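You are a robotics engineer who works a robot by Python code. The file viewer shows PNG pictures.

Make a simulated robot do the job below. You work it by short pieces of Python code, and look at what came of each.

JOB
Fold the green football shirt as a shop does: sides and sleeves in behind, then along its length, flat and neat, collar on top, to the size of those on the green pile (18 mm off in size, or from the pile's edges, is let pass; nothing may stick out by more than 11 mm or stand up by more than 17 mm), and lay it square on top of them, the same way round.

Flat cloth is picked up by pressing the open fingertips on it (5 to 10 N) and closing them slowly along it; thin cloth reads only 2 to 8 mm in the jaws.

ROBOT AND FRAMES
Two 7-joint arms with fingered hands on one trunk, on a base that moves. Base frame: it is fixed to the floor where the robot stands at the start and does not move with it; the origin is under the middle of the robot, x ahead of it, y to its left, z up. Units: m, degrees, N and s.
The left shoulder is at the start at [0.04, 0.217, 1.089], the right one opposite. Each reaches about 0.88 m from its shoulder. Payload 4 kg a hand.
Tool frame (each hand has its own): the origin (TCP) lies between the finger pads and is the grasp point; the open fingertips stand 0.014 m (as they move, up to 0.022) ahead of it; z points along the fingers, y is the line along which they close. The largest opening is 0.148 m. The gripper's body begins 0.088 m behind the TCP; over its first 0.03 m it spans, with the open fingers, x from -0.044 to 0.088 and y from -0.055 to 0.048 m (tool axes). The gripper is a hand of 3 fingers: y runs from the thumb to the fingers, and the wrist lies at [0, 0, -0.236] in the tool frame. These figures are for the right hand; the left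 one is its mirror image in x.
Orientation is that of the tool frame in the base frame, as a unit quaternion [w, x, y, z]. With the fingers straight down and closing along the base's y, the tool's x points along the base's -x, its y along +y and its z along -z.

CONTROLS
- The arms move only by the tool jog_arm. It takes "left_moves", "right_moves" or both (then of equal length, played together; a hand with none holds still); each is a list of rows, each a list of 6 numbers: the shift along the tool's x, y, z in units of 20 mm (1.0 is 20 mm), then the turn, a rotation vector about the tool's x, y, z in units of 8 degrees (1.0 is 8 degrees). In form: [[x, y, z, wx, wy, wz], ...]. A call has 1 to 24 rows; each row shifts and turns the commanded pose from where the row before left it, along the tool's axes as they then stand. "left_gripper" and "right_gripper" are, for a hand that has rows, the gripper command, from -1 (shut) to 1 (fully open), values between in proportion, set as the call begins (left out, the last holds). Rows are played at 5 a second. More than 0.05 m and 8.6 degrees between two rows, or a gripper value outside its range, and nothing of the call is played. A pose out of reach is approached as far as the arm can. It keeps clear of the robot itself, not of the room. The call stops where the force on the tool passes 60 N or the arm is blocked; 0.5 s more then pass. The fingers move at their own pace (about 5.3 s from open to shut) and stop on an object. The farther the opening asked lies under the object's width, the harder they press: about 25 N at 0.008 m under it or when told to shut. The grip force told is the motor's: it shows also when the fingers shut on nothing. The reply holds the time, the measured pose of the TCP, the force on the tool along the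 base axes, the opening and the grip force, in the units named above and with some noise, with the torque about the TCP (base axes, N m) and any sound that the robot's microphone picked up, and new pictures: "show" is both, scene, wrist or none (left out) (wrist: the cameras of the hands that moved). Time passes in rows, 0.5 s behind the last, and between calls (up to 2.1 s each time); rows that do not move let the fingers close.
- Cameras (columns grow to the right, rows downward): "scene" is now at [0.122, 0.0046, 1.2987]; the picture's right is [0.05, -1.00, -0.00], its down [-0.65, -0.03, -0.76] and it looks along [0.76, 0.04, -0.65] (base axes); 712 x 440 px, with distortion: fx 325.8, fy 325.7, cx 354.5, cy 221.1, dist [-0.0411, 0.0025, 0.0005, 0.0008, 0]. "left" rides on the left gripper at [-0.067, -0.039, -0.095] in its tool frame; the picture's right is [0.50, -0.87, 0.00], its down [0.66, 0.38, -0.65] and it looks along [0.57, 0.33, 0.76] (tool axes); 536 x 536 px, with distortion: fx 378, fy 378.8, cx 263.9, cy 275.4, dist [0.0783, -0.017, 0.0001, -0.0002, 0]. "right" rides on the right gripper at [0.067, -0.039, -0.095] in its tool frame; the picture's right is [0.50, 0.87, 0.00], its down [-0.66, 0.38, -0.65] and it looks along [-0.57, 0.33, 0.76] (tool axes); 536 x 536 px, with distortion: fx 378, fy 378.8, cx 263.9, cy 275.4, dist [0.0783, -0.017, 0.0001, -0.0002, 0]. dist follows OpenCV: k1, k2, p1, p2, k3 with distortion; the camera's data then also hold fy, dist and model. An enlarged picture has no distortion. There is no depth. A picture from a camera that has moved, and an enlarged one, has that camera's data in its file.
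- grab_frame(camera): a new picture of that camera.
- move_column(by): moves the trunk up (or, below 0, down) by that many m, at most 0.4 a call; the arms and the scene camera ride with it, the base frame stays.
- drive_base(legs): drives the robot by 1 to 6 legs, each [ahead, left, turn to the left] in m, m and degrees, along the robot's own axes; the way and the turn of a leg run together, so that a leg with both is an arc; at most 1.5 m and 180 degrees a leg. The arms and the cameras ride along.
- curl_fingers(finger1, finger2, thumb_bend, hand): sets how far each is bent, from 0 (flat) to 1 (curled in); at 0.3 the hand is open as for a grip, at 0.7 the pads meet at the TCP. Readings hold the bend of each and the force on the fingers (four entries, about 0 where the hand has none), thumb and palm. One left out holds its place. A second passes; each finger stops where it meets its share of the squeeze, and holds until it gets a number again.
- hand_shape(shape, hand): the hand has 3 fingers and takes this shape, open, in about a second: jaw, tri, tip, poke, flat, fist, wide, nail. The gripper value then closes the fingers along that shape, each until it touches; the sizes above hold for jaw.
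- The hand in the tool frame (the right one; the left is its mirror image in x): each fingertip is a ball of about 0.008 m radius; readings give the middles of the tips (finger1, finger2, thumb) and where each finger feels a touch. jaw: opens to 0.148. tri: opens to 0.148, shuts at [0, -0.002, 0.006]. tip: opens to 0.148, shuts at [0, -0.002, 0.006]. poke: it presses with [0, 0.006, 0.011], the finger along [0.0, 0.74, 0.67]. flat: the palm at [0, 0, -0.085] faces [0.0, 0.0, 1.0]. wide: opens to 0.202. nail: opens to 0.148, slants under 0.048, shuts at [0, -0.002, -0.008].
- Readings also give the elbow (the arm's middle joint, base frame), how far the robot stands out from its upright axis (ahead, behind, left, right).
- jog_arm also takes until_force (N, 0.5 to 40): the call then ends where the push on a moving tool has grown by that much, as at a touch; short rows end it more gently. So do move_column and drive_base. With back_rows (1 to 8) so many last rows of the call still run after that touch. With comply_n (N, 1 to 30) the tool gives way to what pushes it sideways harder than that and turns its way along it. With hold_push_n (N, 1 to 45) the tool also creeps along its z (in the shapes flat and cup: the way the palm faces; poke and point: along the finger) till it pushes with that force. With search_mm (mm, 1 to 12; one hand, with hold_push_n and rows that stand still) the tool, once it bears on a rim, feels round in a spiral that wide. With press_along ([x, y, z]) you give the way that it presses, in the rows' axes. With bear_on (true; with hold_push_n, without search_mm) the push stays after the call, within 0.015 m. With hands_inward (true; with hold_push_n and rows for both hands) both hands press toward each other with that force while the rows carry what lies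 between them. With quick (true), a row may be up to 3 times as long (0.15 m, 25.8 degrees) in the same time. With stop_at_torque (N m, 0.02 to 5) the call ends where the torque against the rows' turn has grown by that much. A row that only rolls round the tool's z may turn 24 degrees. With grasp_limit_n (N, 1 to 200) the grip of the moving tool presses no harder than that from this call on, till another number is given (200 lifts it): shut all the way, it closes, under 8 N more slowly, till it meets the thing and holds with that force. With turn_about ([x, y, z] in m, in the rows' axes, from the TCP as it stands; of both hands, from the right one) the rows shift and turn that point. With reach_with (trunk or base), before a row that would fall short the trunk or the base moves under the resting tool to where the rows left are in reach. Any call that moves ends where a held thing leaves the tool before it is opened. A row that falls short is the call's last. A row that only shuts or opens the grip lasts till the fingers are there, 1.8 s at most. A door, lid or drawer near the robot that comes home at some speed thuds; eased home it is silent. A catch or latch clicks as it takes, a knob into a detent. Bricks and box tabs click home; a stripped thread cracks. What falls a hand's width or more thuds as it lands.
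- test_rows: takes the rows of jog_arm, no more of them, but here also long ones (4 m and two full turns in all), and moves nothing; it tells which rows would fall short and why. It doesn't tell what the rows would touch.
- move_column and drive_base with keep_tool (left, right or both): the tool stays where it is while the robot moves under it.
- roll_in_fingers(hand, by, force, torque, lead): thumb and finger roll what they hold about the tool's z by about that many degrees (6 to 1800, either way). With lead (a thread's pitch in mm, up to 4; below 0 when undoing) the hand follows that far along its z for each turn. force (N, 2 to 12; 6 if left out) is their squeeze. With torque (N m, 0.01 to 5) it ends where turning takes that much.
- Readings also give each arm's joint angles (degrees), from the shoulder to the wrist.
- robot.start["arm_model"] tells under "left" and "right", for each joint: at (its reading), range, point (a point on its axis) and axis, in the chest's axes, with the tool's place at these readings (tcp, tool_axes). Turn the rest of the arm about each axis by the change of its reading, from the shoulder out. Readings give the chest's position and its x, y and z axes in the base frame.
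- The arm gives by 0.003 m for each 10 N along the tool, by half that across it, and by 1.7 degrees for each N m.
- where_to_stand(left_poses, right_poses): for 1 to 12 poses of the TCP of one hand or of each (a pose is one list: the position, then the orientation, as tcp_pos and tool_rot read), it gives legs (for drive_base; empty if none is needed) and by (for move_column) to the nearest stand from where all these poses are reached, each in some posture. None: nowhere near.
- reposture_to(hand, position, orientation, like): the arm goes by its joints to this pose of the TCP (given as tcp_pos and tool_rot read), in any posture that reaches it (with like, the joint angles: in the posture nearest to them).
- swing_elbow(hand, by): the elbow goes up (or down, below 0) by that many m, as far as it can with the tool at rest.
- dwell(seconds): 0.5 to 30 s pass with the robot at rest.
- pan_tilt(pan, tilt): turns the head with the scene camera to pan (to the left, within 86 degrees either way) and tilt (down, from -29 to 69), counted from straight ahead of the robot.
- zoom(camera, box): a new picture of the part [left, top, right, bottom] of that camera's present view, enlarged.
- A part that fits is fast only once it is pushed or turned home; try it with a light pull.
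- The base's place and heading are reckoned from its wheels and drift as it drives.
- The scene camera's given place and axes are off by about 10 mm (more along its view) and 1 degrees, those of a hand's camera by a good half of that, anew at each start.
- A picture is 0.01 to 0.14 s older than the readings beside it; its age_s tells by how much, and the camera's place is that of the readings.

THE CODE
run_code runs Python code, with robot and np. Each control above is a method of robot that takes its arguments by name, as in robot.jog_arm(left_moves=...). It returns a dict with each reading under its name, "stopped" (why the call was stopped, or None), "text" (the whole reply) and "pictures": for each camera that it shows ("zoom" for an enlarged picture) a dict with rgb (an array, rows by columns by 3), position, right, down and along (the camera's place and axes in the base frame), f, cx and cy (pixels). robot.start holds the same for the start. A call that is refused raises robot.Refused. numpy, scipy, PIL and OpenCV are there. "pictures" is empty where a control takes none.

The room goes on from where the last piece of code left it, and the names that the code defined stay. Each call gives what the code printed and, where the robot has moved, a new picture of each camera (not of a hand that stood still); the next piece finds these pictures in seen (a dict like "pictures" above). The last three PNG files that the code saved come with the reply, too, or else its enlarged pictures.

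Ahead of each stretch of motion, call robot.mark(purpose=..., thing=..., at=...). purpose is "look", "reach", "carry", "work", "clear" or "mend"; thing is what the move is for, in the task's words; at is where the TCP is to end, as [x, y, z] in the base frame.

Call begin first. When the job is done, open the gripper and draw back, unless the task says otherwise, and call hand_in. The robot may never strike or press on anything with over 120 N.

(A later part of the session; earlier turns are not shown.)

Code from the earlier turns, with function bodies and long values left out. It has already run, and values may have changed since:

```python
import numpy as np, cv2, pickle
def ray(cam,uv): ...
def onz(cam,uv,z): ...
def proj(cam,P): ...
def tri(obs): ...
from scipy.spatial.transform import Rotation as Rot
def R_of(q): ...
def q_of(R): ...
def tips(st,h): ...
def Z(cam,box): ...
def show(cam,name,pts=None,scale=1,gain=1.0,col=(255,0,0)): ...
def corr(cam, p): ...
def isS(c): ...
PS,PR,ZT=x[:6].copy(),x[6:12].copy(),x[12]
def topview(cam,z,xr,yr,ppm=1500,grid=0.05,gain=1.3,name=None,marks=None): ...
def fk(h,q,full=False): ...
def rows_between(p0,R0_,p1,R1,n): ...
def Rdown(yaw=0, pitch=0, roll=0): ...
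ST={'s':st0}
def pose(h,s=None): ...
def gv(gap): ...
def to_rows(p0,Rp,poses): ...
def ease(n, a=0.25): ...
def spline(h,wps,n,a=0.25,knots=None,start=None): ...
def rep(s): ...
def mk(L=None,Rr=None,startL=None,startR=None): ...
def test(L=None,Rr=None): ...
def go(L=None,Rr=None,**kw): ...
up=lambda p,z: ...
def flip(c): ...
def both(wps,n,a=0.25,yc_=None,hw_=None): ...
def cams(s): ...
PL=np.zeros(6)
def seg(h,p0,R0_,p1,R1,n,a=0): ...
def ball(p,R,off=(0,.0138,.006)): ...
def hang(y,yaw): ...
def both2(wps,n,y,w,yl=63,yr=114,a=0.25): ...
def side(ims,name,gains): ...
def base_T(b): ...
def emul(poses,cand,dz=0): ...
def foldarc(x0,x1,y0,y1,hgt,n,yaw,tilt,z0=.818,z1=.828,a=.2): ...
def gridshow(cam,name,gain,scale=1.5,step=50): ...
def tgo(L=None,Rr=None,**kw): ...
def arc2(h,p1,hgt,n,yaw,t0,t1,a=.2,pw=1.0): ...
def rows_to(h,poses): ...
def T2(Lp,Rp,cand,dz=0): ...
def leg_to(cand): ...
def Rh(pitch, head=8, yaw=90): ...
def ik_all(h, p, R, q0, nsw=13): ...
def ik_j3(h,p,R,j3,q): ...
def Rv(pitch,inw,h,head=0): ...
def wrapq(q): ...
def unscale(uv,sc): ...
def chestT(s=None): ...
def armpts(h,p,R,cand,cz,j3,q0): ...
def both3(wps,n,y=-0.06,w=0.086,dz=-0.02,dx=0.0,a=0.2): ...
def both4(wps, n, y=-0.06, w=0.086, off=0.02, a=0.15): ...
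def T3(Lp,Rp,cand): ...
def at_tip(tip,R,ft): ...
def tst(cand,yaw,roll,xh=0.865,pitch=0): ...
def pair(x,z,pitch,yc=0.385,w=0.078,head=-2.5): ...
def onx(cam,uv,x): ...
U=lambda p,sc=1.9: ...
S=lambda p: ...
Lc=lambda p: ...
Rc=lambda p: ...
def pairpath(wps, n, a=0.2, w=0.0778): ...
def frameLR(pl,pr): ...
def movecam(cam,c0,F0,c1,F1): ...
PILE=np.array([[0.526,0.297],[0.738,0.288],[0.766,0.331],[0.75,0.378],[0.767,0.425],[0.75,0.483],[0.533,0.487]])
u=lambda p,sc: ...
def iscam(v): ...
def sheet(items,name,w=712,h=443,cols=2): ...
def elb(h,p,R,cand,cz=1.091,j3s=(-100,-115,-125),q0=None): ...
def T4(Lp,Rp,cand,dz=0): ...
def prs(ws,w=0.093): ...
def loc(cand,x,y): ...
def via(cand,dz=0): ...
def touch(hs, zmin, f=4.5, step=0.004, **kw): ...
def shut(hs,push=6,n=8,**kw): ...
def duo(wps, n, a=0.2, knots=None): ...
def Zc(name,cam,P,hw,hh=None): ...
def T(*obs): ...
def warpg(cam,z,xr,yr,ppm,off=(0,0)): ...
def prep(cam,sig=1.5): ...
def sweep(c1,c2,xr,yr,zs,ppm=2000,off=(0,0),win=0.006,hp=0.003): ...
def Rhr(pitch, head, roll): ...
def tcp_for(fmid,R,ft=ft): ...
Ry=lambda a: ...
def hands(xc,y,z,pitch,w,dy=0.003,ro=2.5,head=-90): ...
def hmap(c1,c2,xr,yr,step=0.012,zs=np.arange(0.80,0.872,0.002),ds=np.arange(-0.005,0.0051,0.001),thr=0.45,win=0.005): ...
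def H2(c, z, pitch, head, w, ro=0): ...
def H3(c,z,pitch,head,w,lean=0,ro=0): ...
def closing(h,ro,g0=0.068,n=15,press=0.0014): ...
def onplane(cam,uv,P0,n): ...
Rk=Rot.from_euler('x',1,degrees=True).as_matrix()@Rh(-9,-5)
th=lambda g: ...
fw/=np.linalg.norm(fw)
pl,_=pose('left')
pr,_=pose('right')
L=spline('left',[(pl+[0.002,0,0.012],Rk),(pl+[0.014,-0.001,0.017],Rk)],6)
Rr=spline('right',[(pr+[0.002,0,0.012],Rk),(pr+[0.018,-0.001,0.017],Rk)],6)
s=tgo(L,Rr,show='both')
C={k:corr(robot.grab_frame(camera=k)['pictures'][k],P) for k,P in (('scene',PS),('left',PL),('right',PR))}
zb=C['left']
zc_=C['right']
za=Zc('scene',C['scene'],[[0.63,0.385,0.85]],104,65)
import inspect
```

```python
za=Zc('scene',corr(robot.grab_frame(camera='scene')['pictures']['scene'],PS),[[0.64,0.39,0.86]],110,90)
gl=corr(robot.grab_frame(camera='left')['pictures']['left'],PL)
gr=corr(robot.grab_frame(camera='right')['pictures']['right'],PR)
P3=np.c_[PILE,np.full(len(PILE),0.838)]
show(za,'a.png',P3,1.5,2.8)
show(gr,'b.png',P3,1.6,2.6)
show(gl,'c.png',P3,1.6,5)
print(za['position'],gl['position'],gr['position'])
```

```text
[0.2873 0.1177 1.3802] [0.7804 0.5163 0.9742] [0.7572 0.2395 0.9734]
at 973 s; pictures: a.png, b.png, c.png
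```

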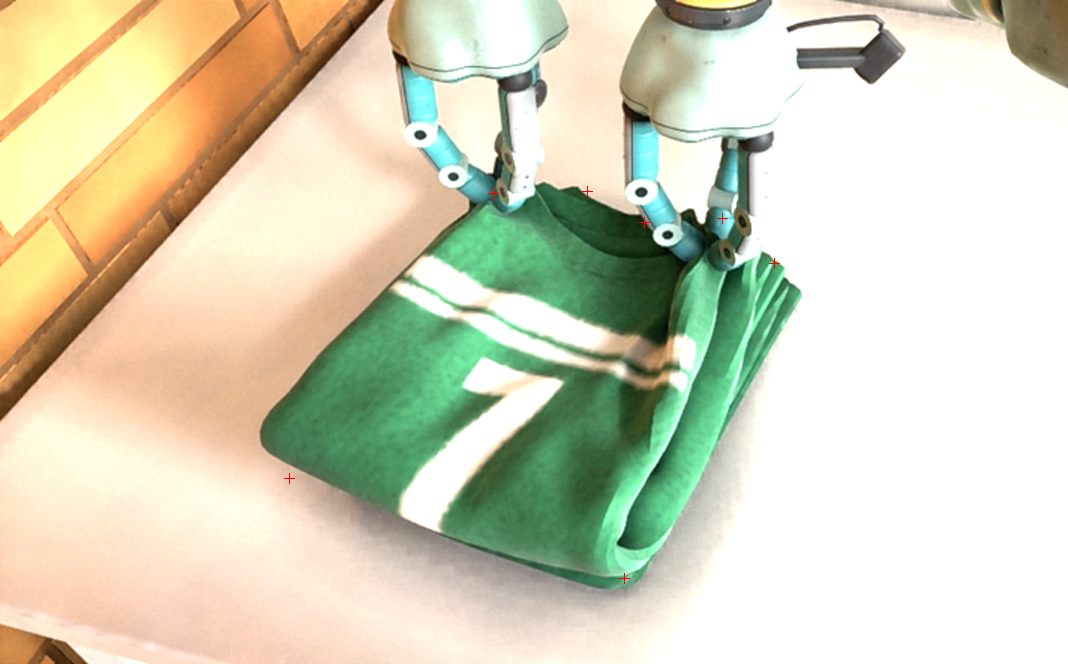

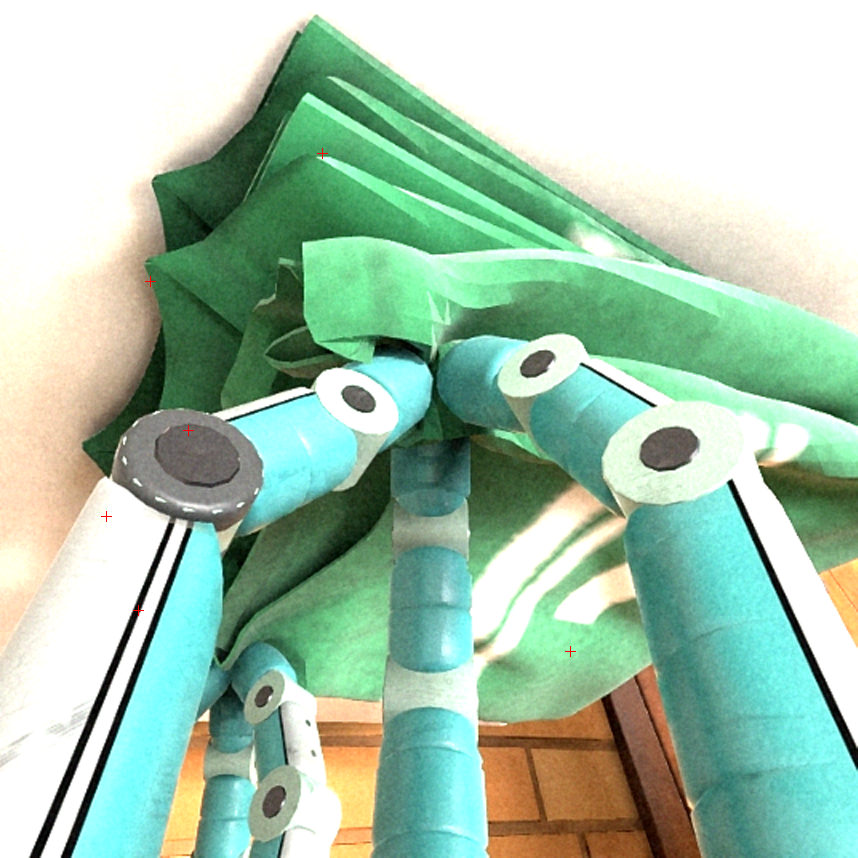

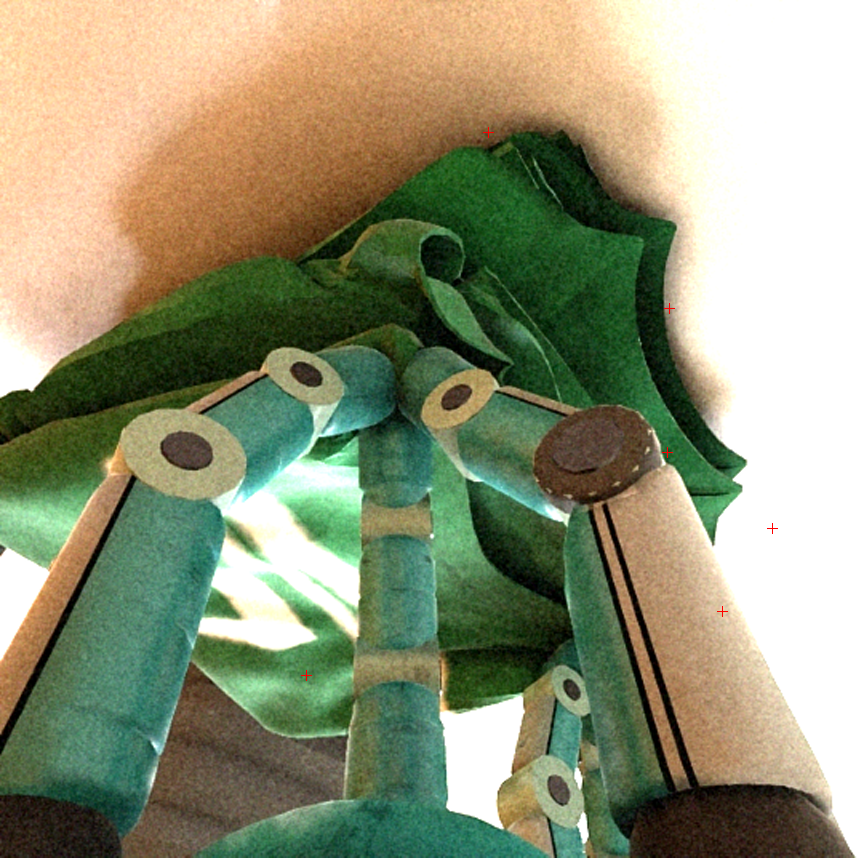

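```python
Rx=lambda a:Rot.from_euler('x',a,degrees=True).as_matrix()
R2=Rx(1)@Rh(-5,-5)
pl=np.array([0.7365,0.4565,0.880]);pr=np.array([0.7315,0.3095,0.880])
L=spline('left',[(np.array([0.730,0.4555,0.885]),R2),(pl,R2)],8,knots=[0,.55,1])
Rr=spline('right',[(np.array([0.722,0.312,0.885]),R2),(pr,R2)],8,knots=[0,.55,1])
test(L,Rr)
robot.mark(purpose='work',thing='green football shirt, shoulders drawn over the hem',at=pr.tolist())
s=tgo(L,Rr,show='both')
c=cams(s['pictures'])
za=Zc('scene',c['scene'],[[0.64,0.39,0.86]],110,90);zb=c['right'];zc_=c['left']
show(za,'a.png',P3,1.5,2.8);show(zb,'b.png',P3,1.6,2.6);show(zc_,'c.png',P3,1.6,5)
```

```text
every row is in reach
left fingertips at the last pose, as now bent (base frame): [[0.73, 0.465, 0.873], [0.728, 0.45, 0.873], [0.742, 0.457, 0.873]]
right fingertips at the last pose, as now bent (base frame): [[0.723, 0.3, 0.873], [0.726, 0.318, 0.873], [0.738, 0.309, 0.873]]
t 976.3 stopped None base [0.1754, 0.0922, 13.5] chest z 1.1716
left [0.7361, 0.4567, 0.8799] z [-0.09  0.03 -1.  ] y [-0.99  0.09  0.09] F [0.9, -1.3, 0.9] gap 0.0 gf 25.2 ff [0.1, 0.0, 0.0, 0.0, 0.0, 0.0] q [95.8, 20.1, -118.6, 54.0, -97.0, 92.2, -16.6] elb [0.485, 0.493, 1.194]
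right [0.732, 0.3085, 0.8798] z [-0.08  0.03 -1.  ] y [-0.99  0.09  0.08] F [-1.2, 1.5, 1.0] gap 0.0 gf 24.7 ff [0.1, 0.0, 0.0, 0.0, 0.0, 0.1] q [87.7, -11.3, -100.5, 36.6, -109.1, 99.7, 34.9] elb [0.5869, 0.072, 1.153]
at 976 s; pictures: scene, right, left, a.png, b.png, c.png
```

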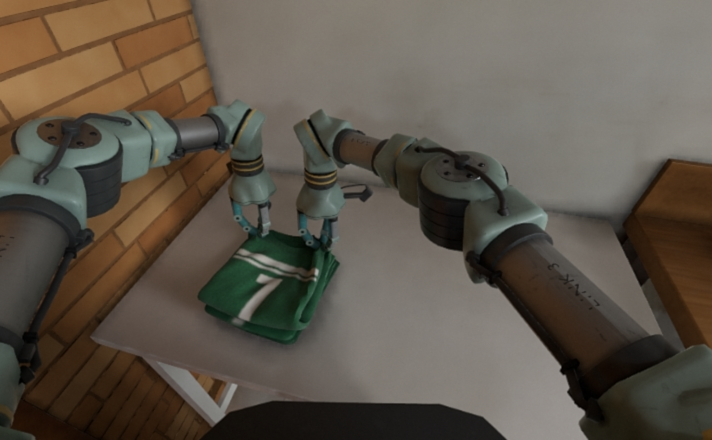

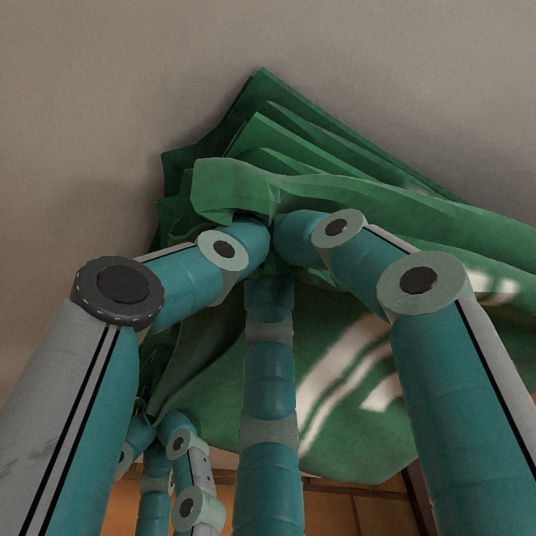

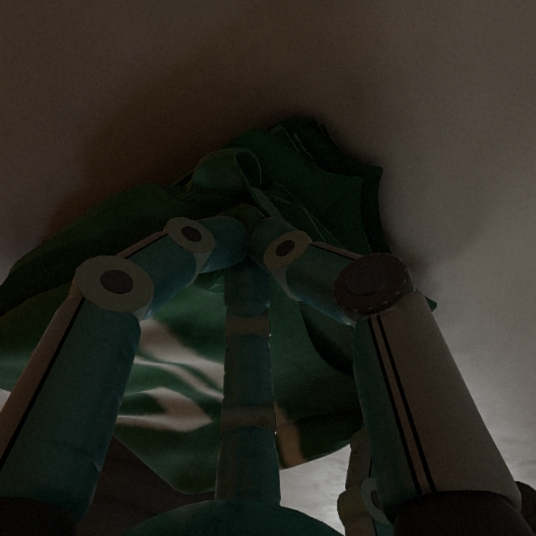

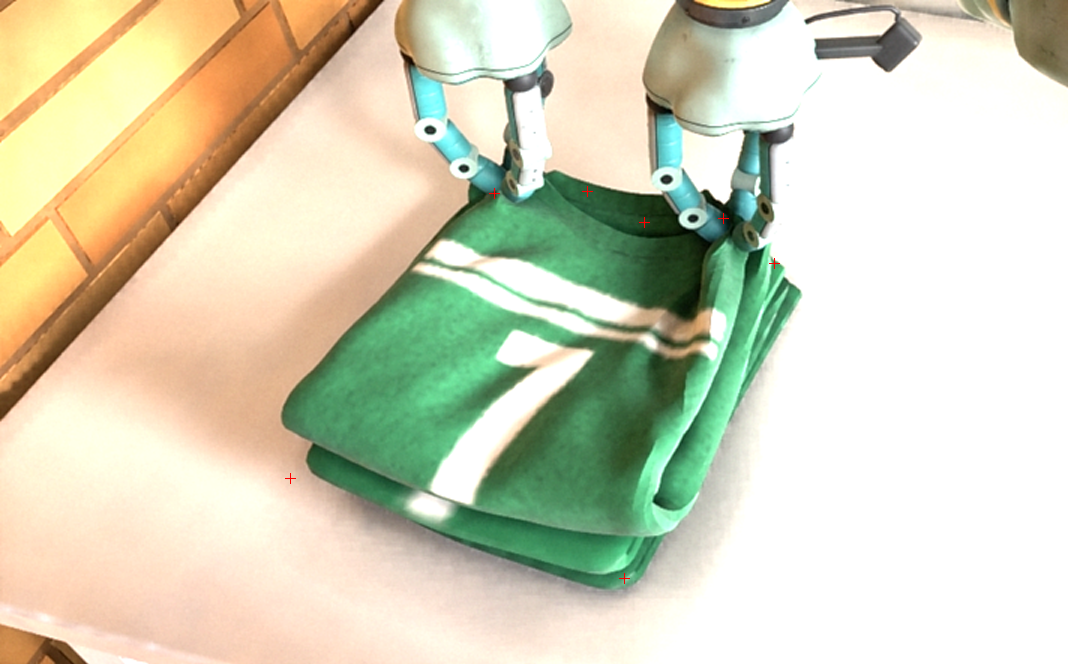

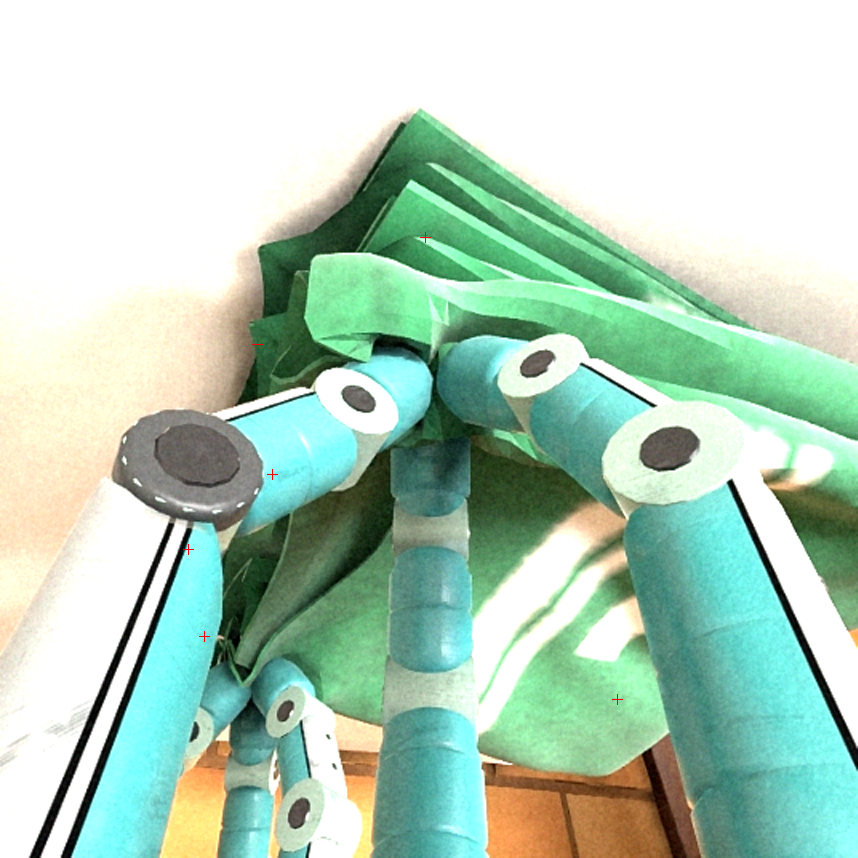

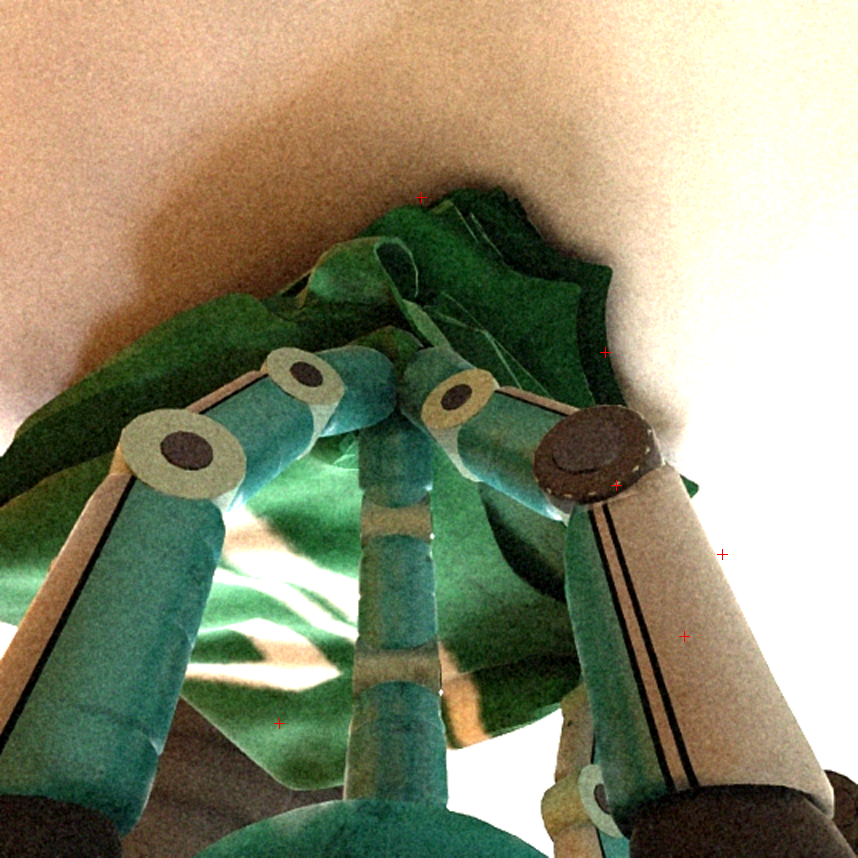

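```python
im1=topview(za,0.866,(0.49,0.80),(0.24,0.53),ppm=2600,grid=0.02,gain=2.8,name='a.png',marks=PILE)
im2=topview(zb,0.866,(0.60,0.80),(0.25,0.45),ppm=4000,grid=0.02,gain=2.6,name='b.png',marks=PILE)
im3=topview(zc_,0.866,(0.60,0.80),(0.33,0.53),ppm=4000,grid=0.02,gain=5,name='c.png',marks=PILE)
```

```text
at 976 s; pictures: a.png, b.png, c.png
```

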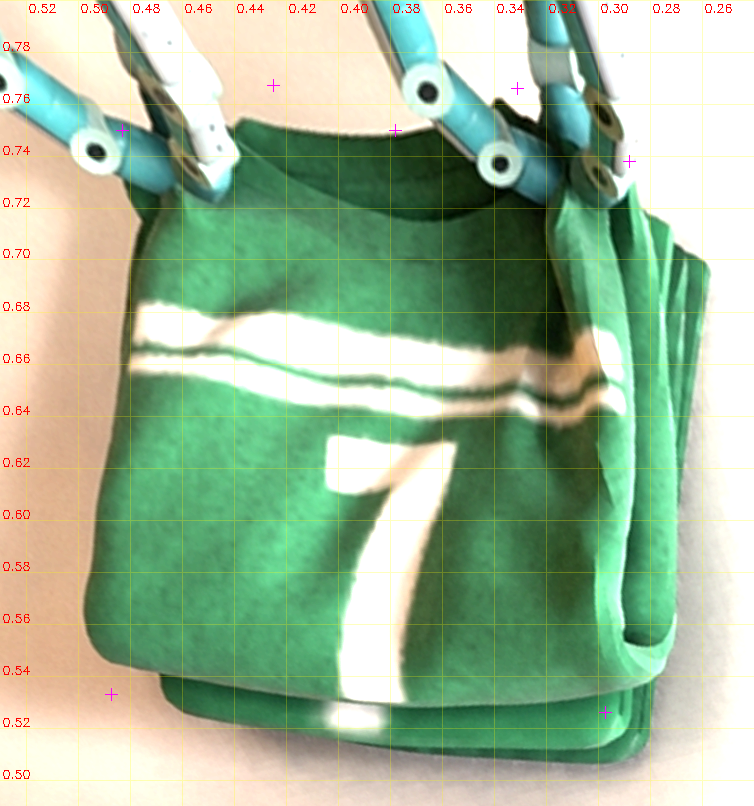

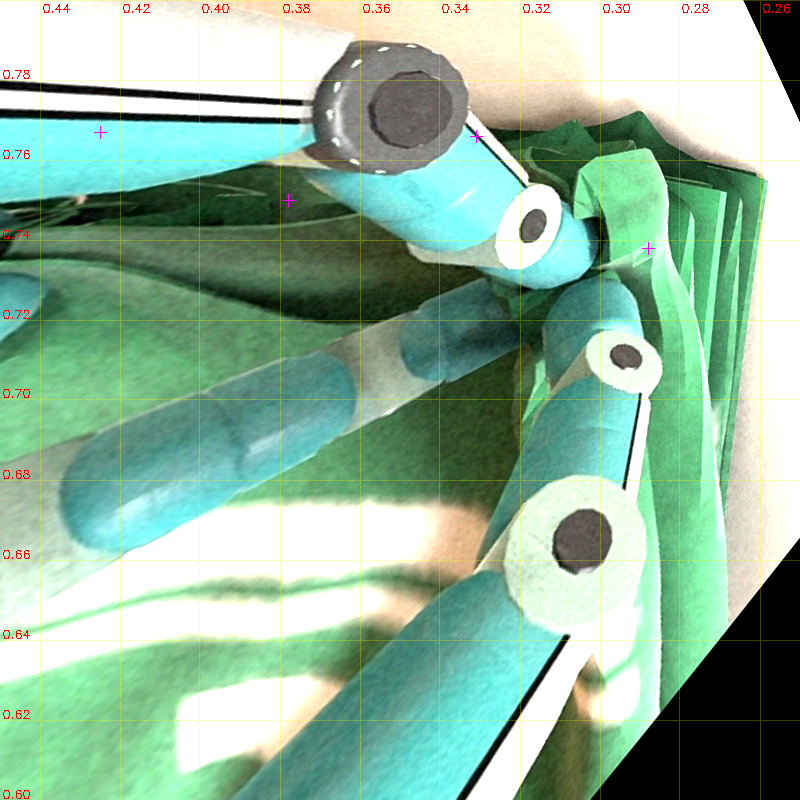

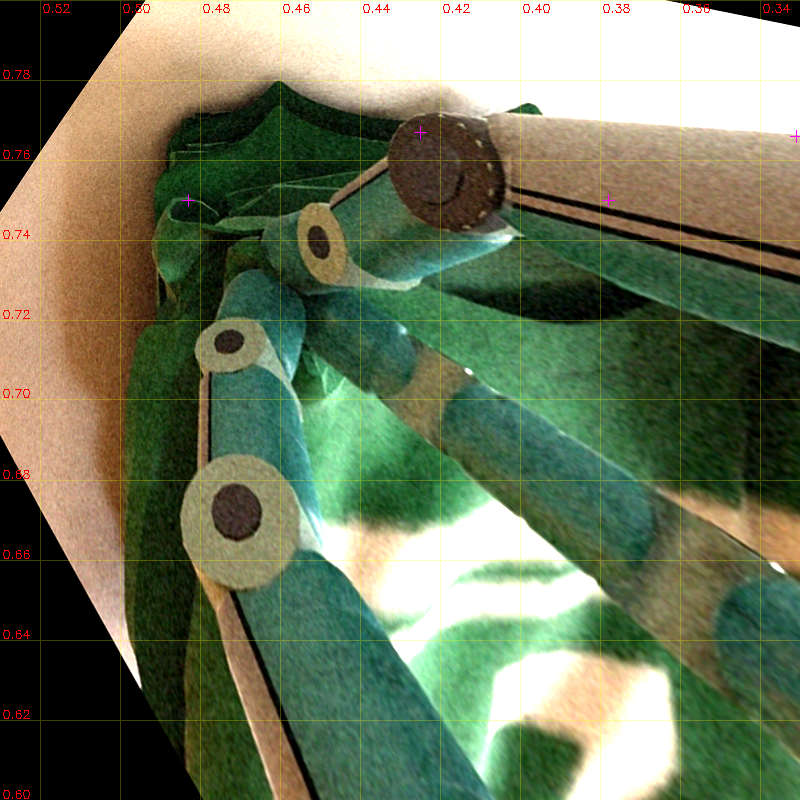

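```python
pl0,_=pose('left');pr0,_=pose('right')
robot.mark(purpose='clear',thing='green football shirt',at=[0.725,0.30,0.95])
L=[(pl0+np.array([0.0005,0.0003,-0.002])*min(k,3),R2) for k in range(1,9)]
Rr=[(pr0+np.array([0.0005,-0.001,-0.002])*min(k,3),R2) for k in range(1,9)]
s=tgo(L,Rr,left_gripper=gv(0.035),right_gripper=gv(0.035))
pl1,_=pose('left');pr1,_=pose('right')
R3=Rx(1)@Rh(-3,-5)
L=spline('left',[(pl1+[0,0,0.02],R2),(np.array([0.725,0.468,0.945]),R3)],8,knots=[0,.4,1])
Rr=spline('right',[(pr1+[0,0,0.02],R2),(np.array([0.722,0.298,0.945]),R3)],8,knots=[0,.4,1])
s=tgo(L,Rr,show='both')
def look(s,P=[[0.64,0.39,0.86]],marks=P3):
    global za,zb,zc_,c
    c=cams(s['pictures'])
    za=Zc('scene',c['scene'],P,110,90);show(za,'a.png',marks,1.5,2.8)
    zb=c['right'] if 'right' in c else corr(robot.grab_frame(camera='right')['pictures']['right'],PR)
    zc_=c['left'] if 'left' in c else corr(robot.grab_frame(camera='left')['pictures']['left'],PL)
    show(zb,'b.png',marks,1.6,2.6);show(zc_,'c.png',marks,1.6,5)
look(s)
```

```text
t 978.6 stopped None base [0.1754, 0.0922, 13.5] chest z 1.1716
left [0.7379, 0.4578, 0.8738] z [-0.09  0.03 -1.  ] y [-0.99  0.09  0.09] F [1.0, -0.2, 1.3] gap 0.0359 gf 0.0 ff [0.0, 0.0, 0.0, 0.1, 0.0, 0.0] q [95.0, 19.7, -118.6, 52.8, -97.0, 91.8, -17.1] elb [0.487, 0.491, 1.189]
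right [0.7333, 0.3057, 0.874] z [-0.09  0.02 -1.  ] y [-0.99  0.09  0.09] F [-0.4, 0.7, 1.0] gap 0.0362 gf 0.0 ff [0.0, 0.1, 0.0, 0.0, 0.1, 0.1] q [87.1, -11.6, -100.8, 35.0, -108.9, 99.9, 33.6] elb [0.586, 0.073, 1.149]
t 981.4 stopped None base [0.1754, 0.0922, 13.5] chest z 1.1716
left [0.7241, 0.468, 0.9454] z [-0.05  0.02 -1.  ] y [-0.99  0.1   0.05] F [1.3, -0.9, 0.0] gap 0.0359 gf 0.0 ff [0.0, 0.0, 0.1, 0.0, 0.1, 0.0] q [103.7, 25.0, -118.5, 62.4, -97.3, 95.3, -15.9] elb [0.463, 0.518, 1.239]
right [0.7217, 0.2975, 0.9453] z [-0.05  0.02 -1.  ] y [-0.99  0.09  0.05] F [-0.4, 0.7, 0.5] gap 0.0362 gf 0.0 ff [0.0, 0.0, 0.0, 0.0, 0.0, 0.0] q [95.2, -5.8, -99.4, 50.8, -108.9, 102.9, 42.4] elb [0.602, 0.04, 1.2]
at 981 s; pictures: scene, right, left, a.png, b.png, c.png
```

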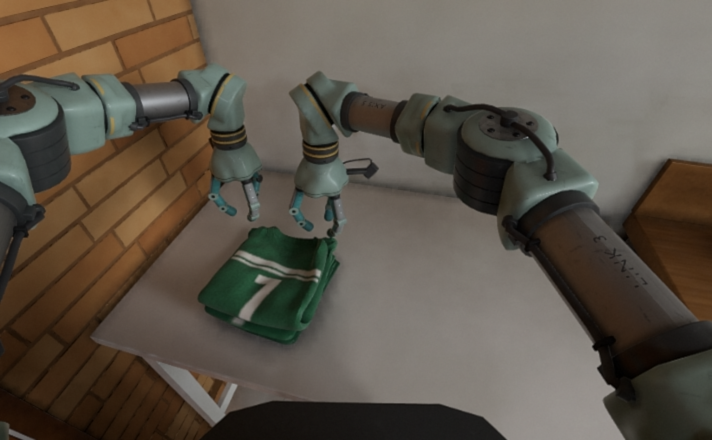

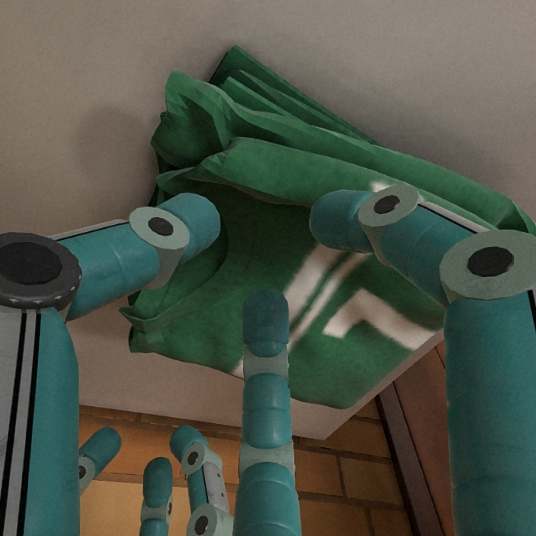

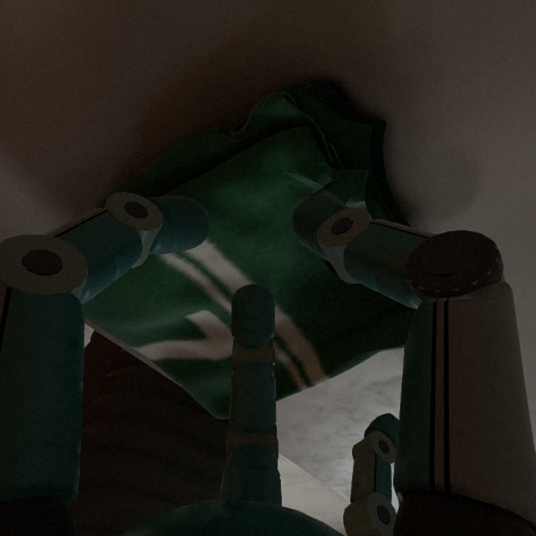

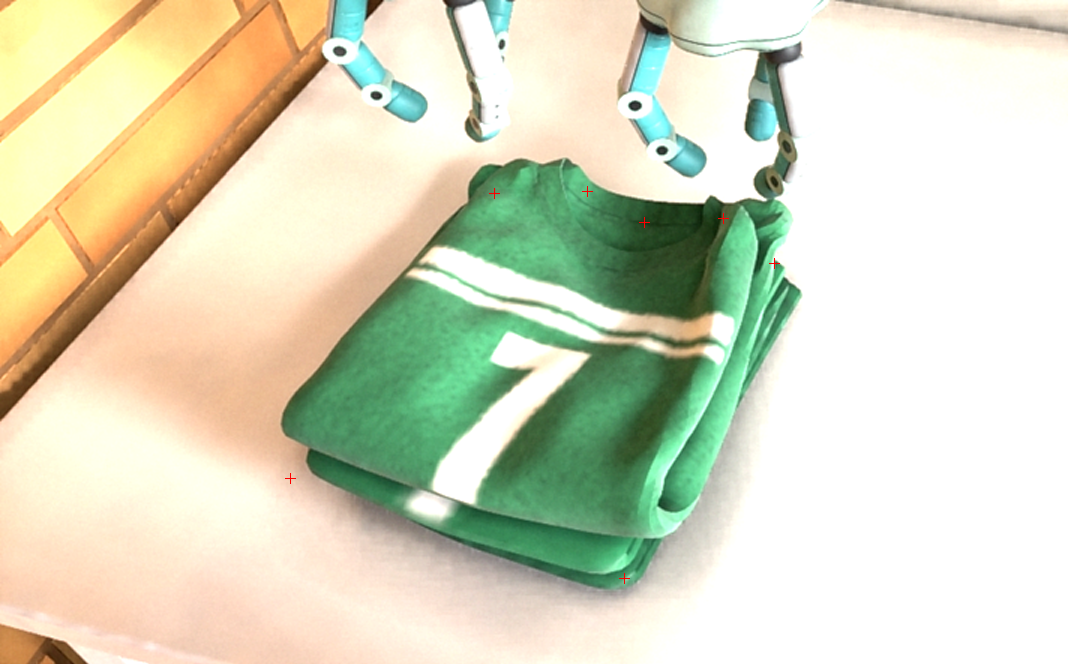

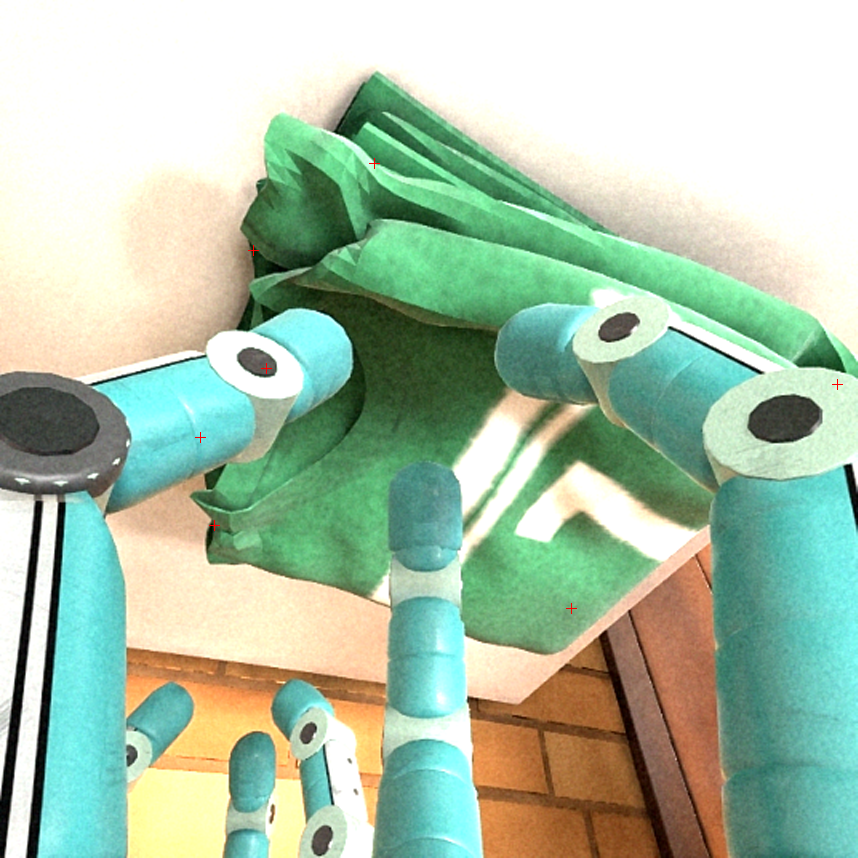

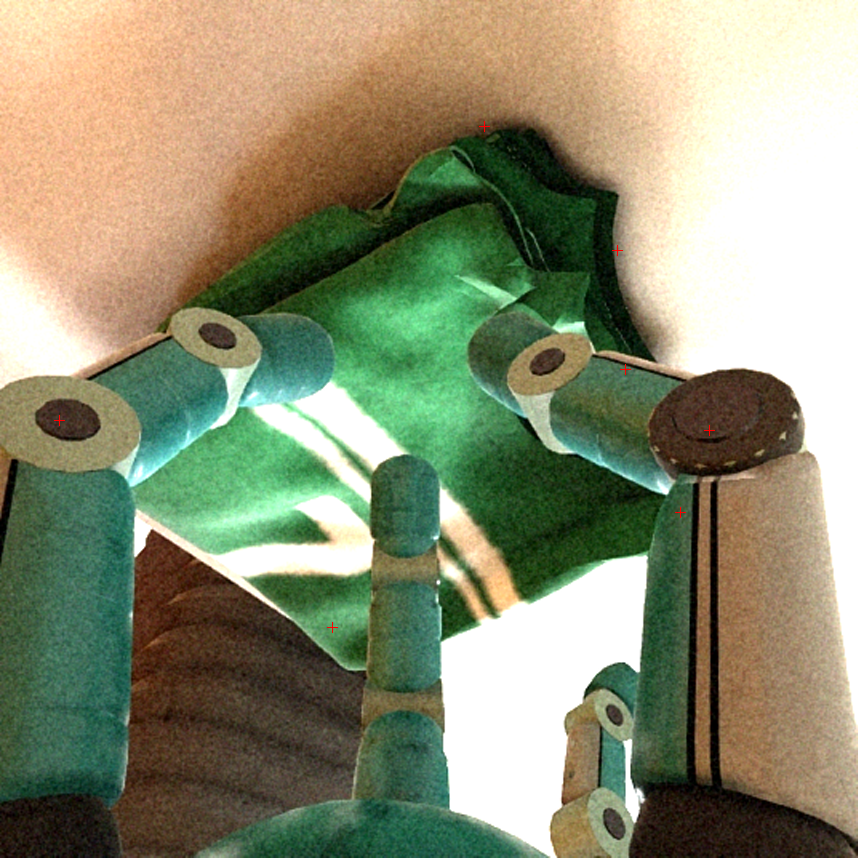

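```python
za=Zc('scene',c['scene'],[[0.73,0.31,0.865]],40,36);show(za,'a.png',None,1.5,2.8)
zb=Zc('right',c['right'],[[0.735,0.305,0.865]],120,120);show(zb,'b.png',None,1.6,2.6)
zc_=Zc('left',c['left'],[[0.735,0.465,0.865]],120,120);show(zc_,'c.png',None,1.6,5)
print(za['rgb'].shape,zb['rgb'].shape)
```

```text
(443, 712, 3) (536, 536, 3)
at 981 s; pictures: a.png, b.png, c.png
```

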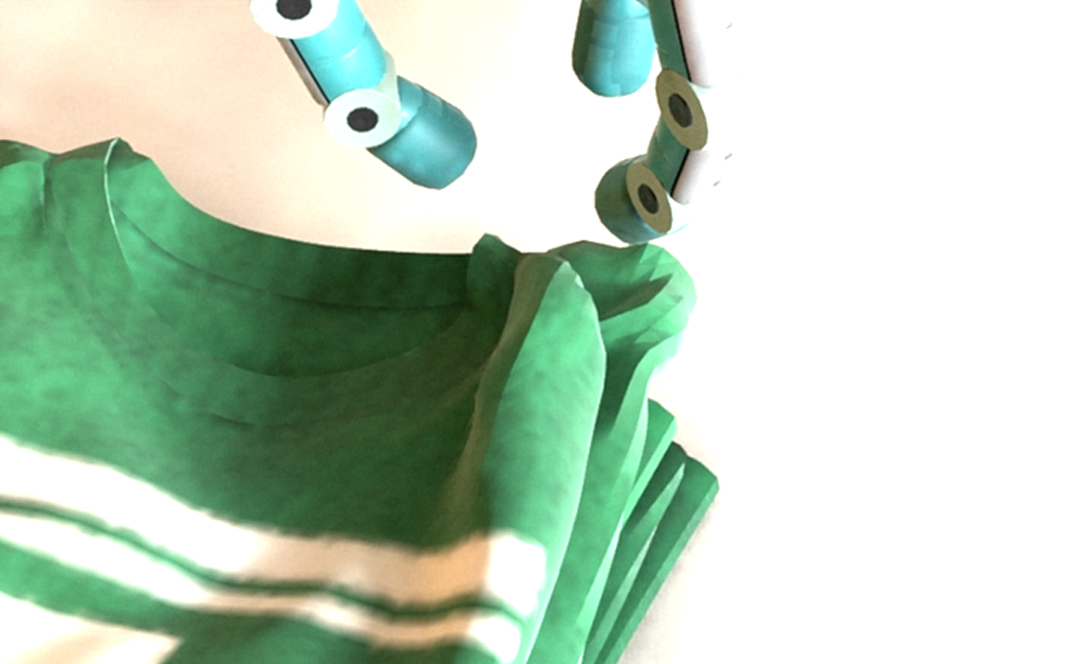

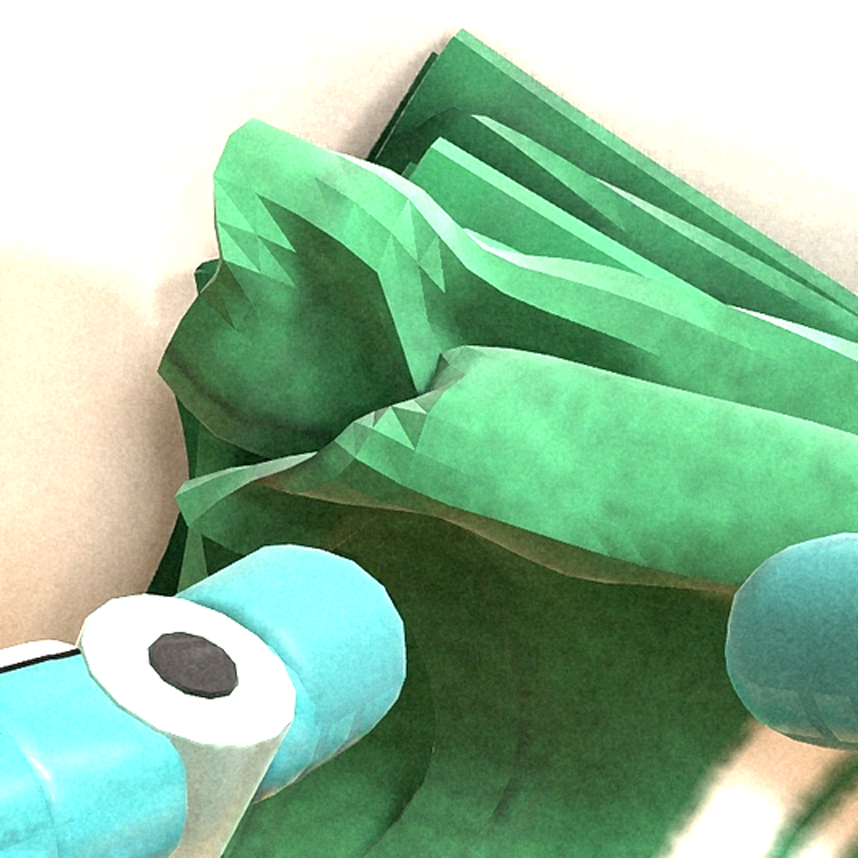

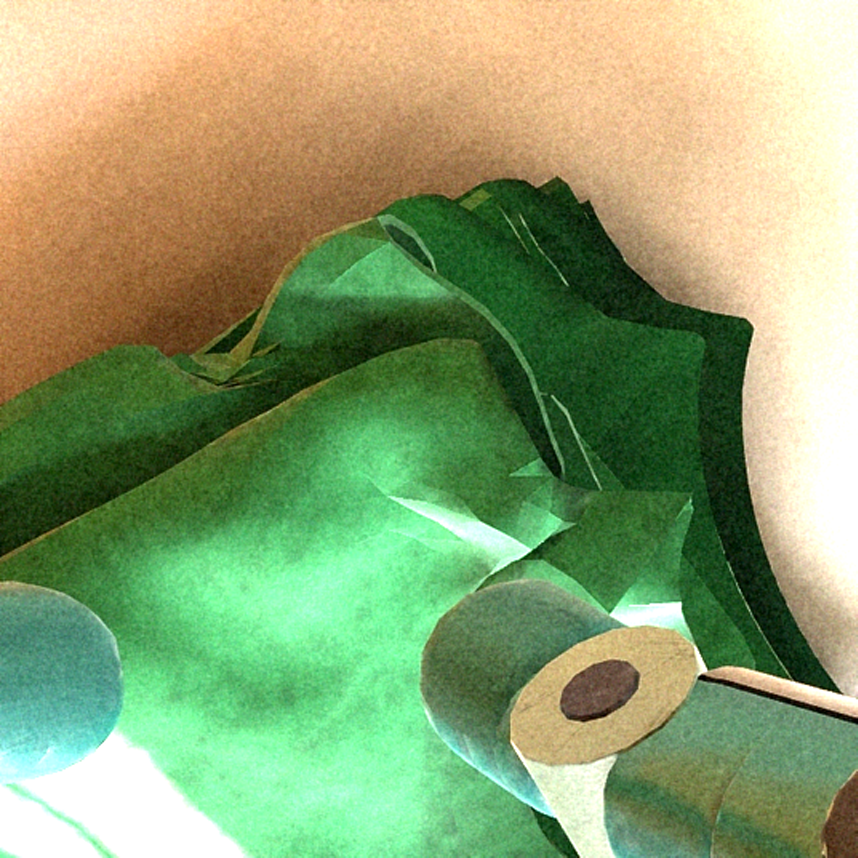

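```python
T(('a',(690,285)),('b',(245,122)))
T(('a',(585,241)),('b',(160,372)))
T(('a',(487,235)),('b',(180,490)))
T(('a',(604,345)),('b',(462,348)))
T(('a',(565,262)),('b',(365,425)))
T(('a',(718,485)),('b',(461,30)))
T(('a',(675,418)),('b',(441,138)))
zs=np.arange(0.835,0.90,0.002)
zA=Zc('scene',c['scene'],[[0.64,0.39,0.86]],110,90)
_=hmap(zA,c['right'],(0.52,0.78),(0.265,0.505),zs=zs)
_=hmap(zA,c['left'],(0.52,0.78),(0.265,0.505),zs=zs)
```

```text
(('a', (690, 285)), ('b', (245, 122))) [0.7678 0.2843 0.8502] [[3.6, 1.6], [-2.0, 7.5]]
(('a', (585, 241)), ('b', (160, 372))) [0.7697 0.3139 0.8579] [[-2.7, -1.8], [2.3, -5.1]]
(('a', (487, 235)), ('b', (180, 490))) [0.7638 0.3343 0.8576] [[4.7, 3.9], [-4.3, 8.7]]
(('a', (604, 345)), ('b', (462, 348))) [0.734  0.2954 0.8615] [[1.5, 0.9], [-1.1, 2.9]]
(('a', (565, 262)), ('b', (365, 425))) [0.7439 0.3058 0.8754] [[5.8, 3.8], [-4.8, 11.2]]
(('a', (718, 485)), ('b', (461, 30))) [0.7436 0.2722 0.8068] [[1.4, 0.5], [-0.6, 2.5]]
(('a', (675, 418)), ('b', (441, 138))) [0.7429 0.2816 0.8296] [[2.8, 1.1], [-1.5, 5.0]]
best (0.56, 0.002) disp/height 1.18
  y    499  487  475  463  451  439  427  415  403  391  379  367  355  343  331  319  307  295  283  271
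0.774    .    .    .    .    .   53   53   87   69   87   87    .   43   51   51   53   85    .    .    .
0.762    .    .   65   71   69   71   67   55   57    .    .   47    .    .    .   49    .   57    .   33
0.750   55    .   63   71   69    .    .   57   57   59    .    .   69   83   87    .    .   59   59    .
0.738   53   53    .    .   67    .    .    .   55   67   69    .    .   85   85    .   71   59    .    .
0.726   55   57    .    .   67   63    .    .   55   41   33    .   55   83   85   67   71   61   65    .
0.714   57   59   61   63   69    .   59   57   55   53   53   51   53    .    .   71   75   63   67    .
0.702   57   57   59   63   67   67    .   57   57   53   51   51    .   55    .   71   81   61   63    .
0.690   55   57   59    .   69   69   69   63   55   53   51   51   87    .    .   65    .   61   65   69
0.678   57   55    .   71   51   33   33   55   39    .    .   75   55   57   47    .    .   43   67   71
0.666   61   45   55    .   87    .    .    .    .   45   59   57   55   57    .    .    .   71   69   77
0.654    .    .   55    .    .   93   41   59   67   67   65   61   59   73   75    .    .   67   69   55
0.642    .    .    .   49    .    .   69   67   67   67   65   49   61   87    .    .    .   41   59   57
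0.630    .    .    .    .    .    .   69   69   67   65   65   65   65   65    .    .    .   35   41   57
0.618   39    .    .    .    .   77   75   65   65   65   65   65   65   69    .    .    .   41   39   33
0.606   71   73   73    .    .   77    .   65   65   65   67   69   71   79    .    .    .   49   53   33
0.594   71   73   73    .    .   77   75   67   65   67   67   69   71   83    .   83   89   93   59   33
0.582   71   71   71    .   77   77   75   45   65   65   67   69   75   97    .   79   81   73   33   33
0.570   71   71   71    .    .    .   37   47   53   65   65   69   73   95    .    .   65   75   33   33
0.558   69   69    .    .    .    .   41   47   53   61   63   63   85    .    .   67   59   55   51    .
0.546    .   83   83    .   65   63   63   61   59   55   59   73   77    .    .   35    .   33    .    .
0.534    .    .    .    .   65   63   63   63   47   55    .    .    .    .    .    .    .   47    .    .
0.522   47   45   45   63    .   45   55   55   47   55   55   61   61   63   51    .   47    .    .    .
best (0.484, -0.001) disp/height 1.66
  y    499  487  475  463  451  439  427  415  403  391  379  367  355  343  331  319  307  295  283  271
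0.774   53   53   53   53   51   93   61   47   43   41   43   39    .   73   73    .    .   35    .    .
0.762   55   55    .   55    .    .   63   47   45   43    .    .    .   73    .    .    .    .    .    .
0.750    .    .    .    .    .    .    .    .    .    .    .    .    .    .    .    .    .    .    .    .
0.738    .   67    .    .    .    .    .   73    .   37    .   75   73   71    .   87    .    .    .    .
0.726   75    .    .   49    .    .    .   51    .   65   41   67   53    .   79    .    .    .    .    .
0.714    .   59   57   95   61   73    .    .    .    .   57   47    .    .    .   71   69    .   49    .
0.702   85   59   69   67    .    .   45   69    .    .    .    .   93    .   53   53    .   75   47   35
0.690   43   59    .    .    .   67   83    .   87    .    .    .    .    .    .   67   69   73   73   35
0.678   43   59   97   45    .   69   67   65    .    .    .   73   89    .    .   69   67    .   51   35
0.666   43    .    .    .    .   69   67   65    .   71   49   57   57   57   59   63   67   67   51   43
0.654   43    .    .    .   39   69   65   65   33    .   35   55   59   61   63   63   65    .   53   37
0.642   47    .    .    .    .   69   67   91   33   51    .    .    .   87   53   65    .    .   63    .
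0.630   49    .   77   89    .    .   67   33   65    .   63    .    .    .    .   65   67    .    .   55
0.618   59    .   79   91    .    .   33   43   63   63   91    .    .    .    .    .    .   67   65   55
0.606   57    .   81   95    .   75   63   41   63   47   65   67   67    .   47   47   95    .    .   45
0.594   55    .   81    .   59    .    .   63   63   63   63   65   67    .    .    .    .    .    .    .
0.582   55   53   85    .    .   73    .    .   61   63   63   65   65   69    .    .    .    .    .    .
0.570   61    .   35    .    .    .    .   97   61   61   61   63    .    .    .   71    .    .    .   79
0.558   59    .    .    .    .    .    .   43   61   61   59   59    .    .    .    .    .    .   85    .
0.546   55   55   93    .    .    .    .    .   71   57   57    .    .    .   55    .    .    .    .    .
0.534   37    .   93    .    .    .    .   51   51   57   55   55   55   55   55   57   59    .   61    .
0.522   39   39   35   97    .    .   37   49   49   47   41   45   45   45   45   45   47   65   39   45
at 981 s; pictures: 1347_zoom.png
```

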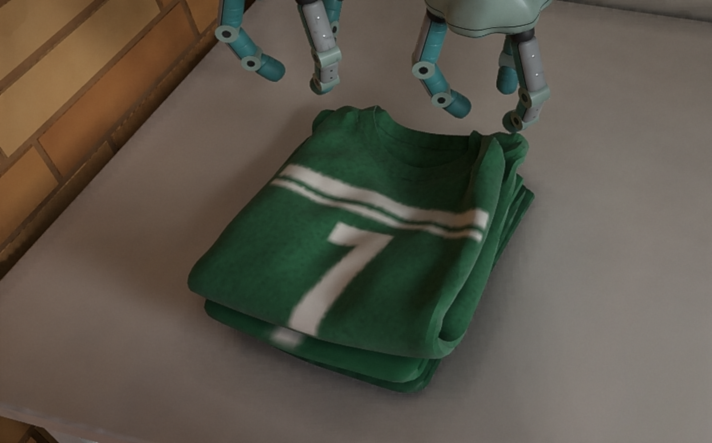

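```python
c0=dict(c)
print(c['left']['position'],c['right']['position'])
topview(c['right'],0.856,(0.52,0.79),(0.25,0.42),ppm=3300,grid=0.01,gain=2.6,name='a.png',marks=PILE)
topview(c['left'],0.856,(0.52,0.79),(0.36,0.53),ppm=3300,grid=0.01,gain=5,name='b.png',marks=PILE)
topview(zA,0.866,(0.49,0.80),(0.24,0.53),ppm=2600,grid=0.02,gain=2.8,name='c.png',marks=PILE)
for nm,p,z in [('L top shoulder',(430,195),0.838),('L hem top',(505,180),0.83),('L low',(557,178),0.818),('L low2',(590,203),0.807),('L collar',(703,335),0.838),('my hem corner',(380,217),0.856),('my shoulder',(478,341),0.866),('my collar',(692,493),0.866)]:
    print(nm,onz(zc_,u(p,1.6),z))
```

```text
This start cannot go on; call hand_in.
```

Request:
hand_in()

```text
Handed in.
```

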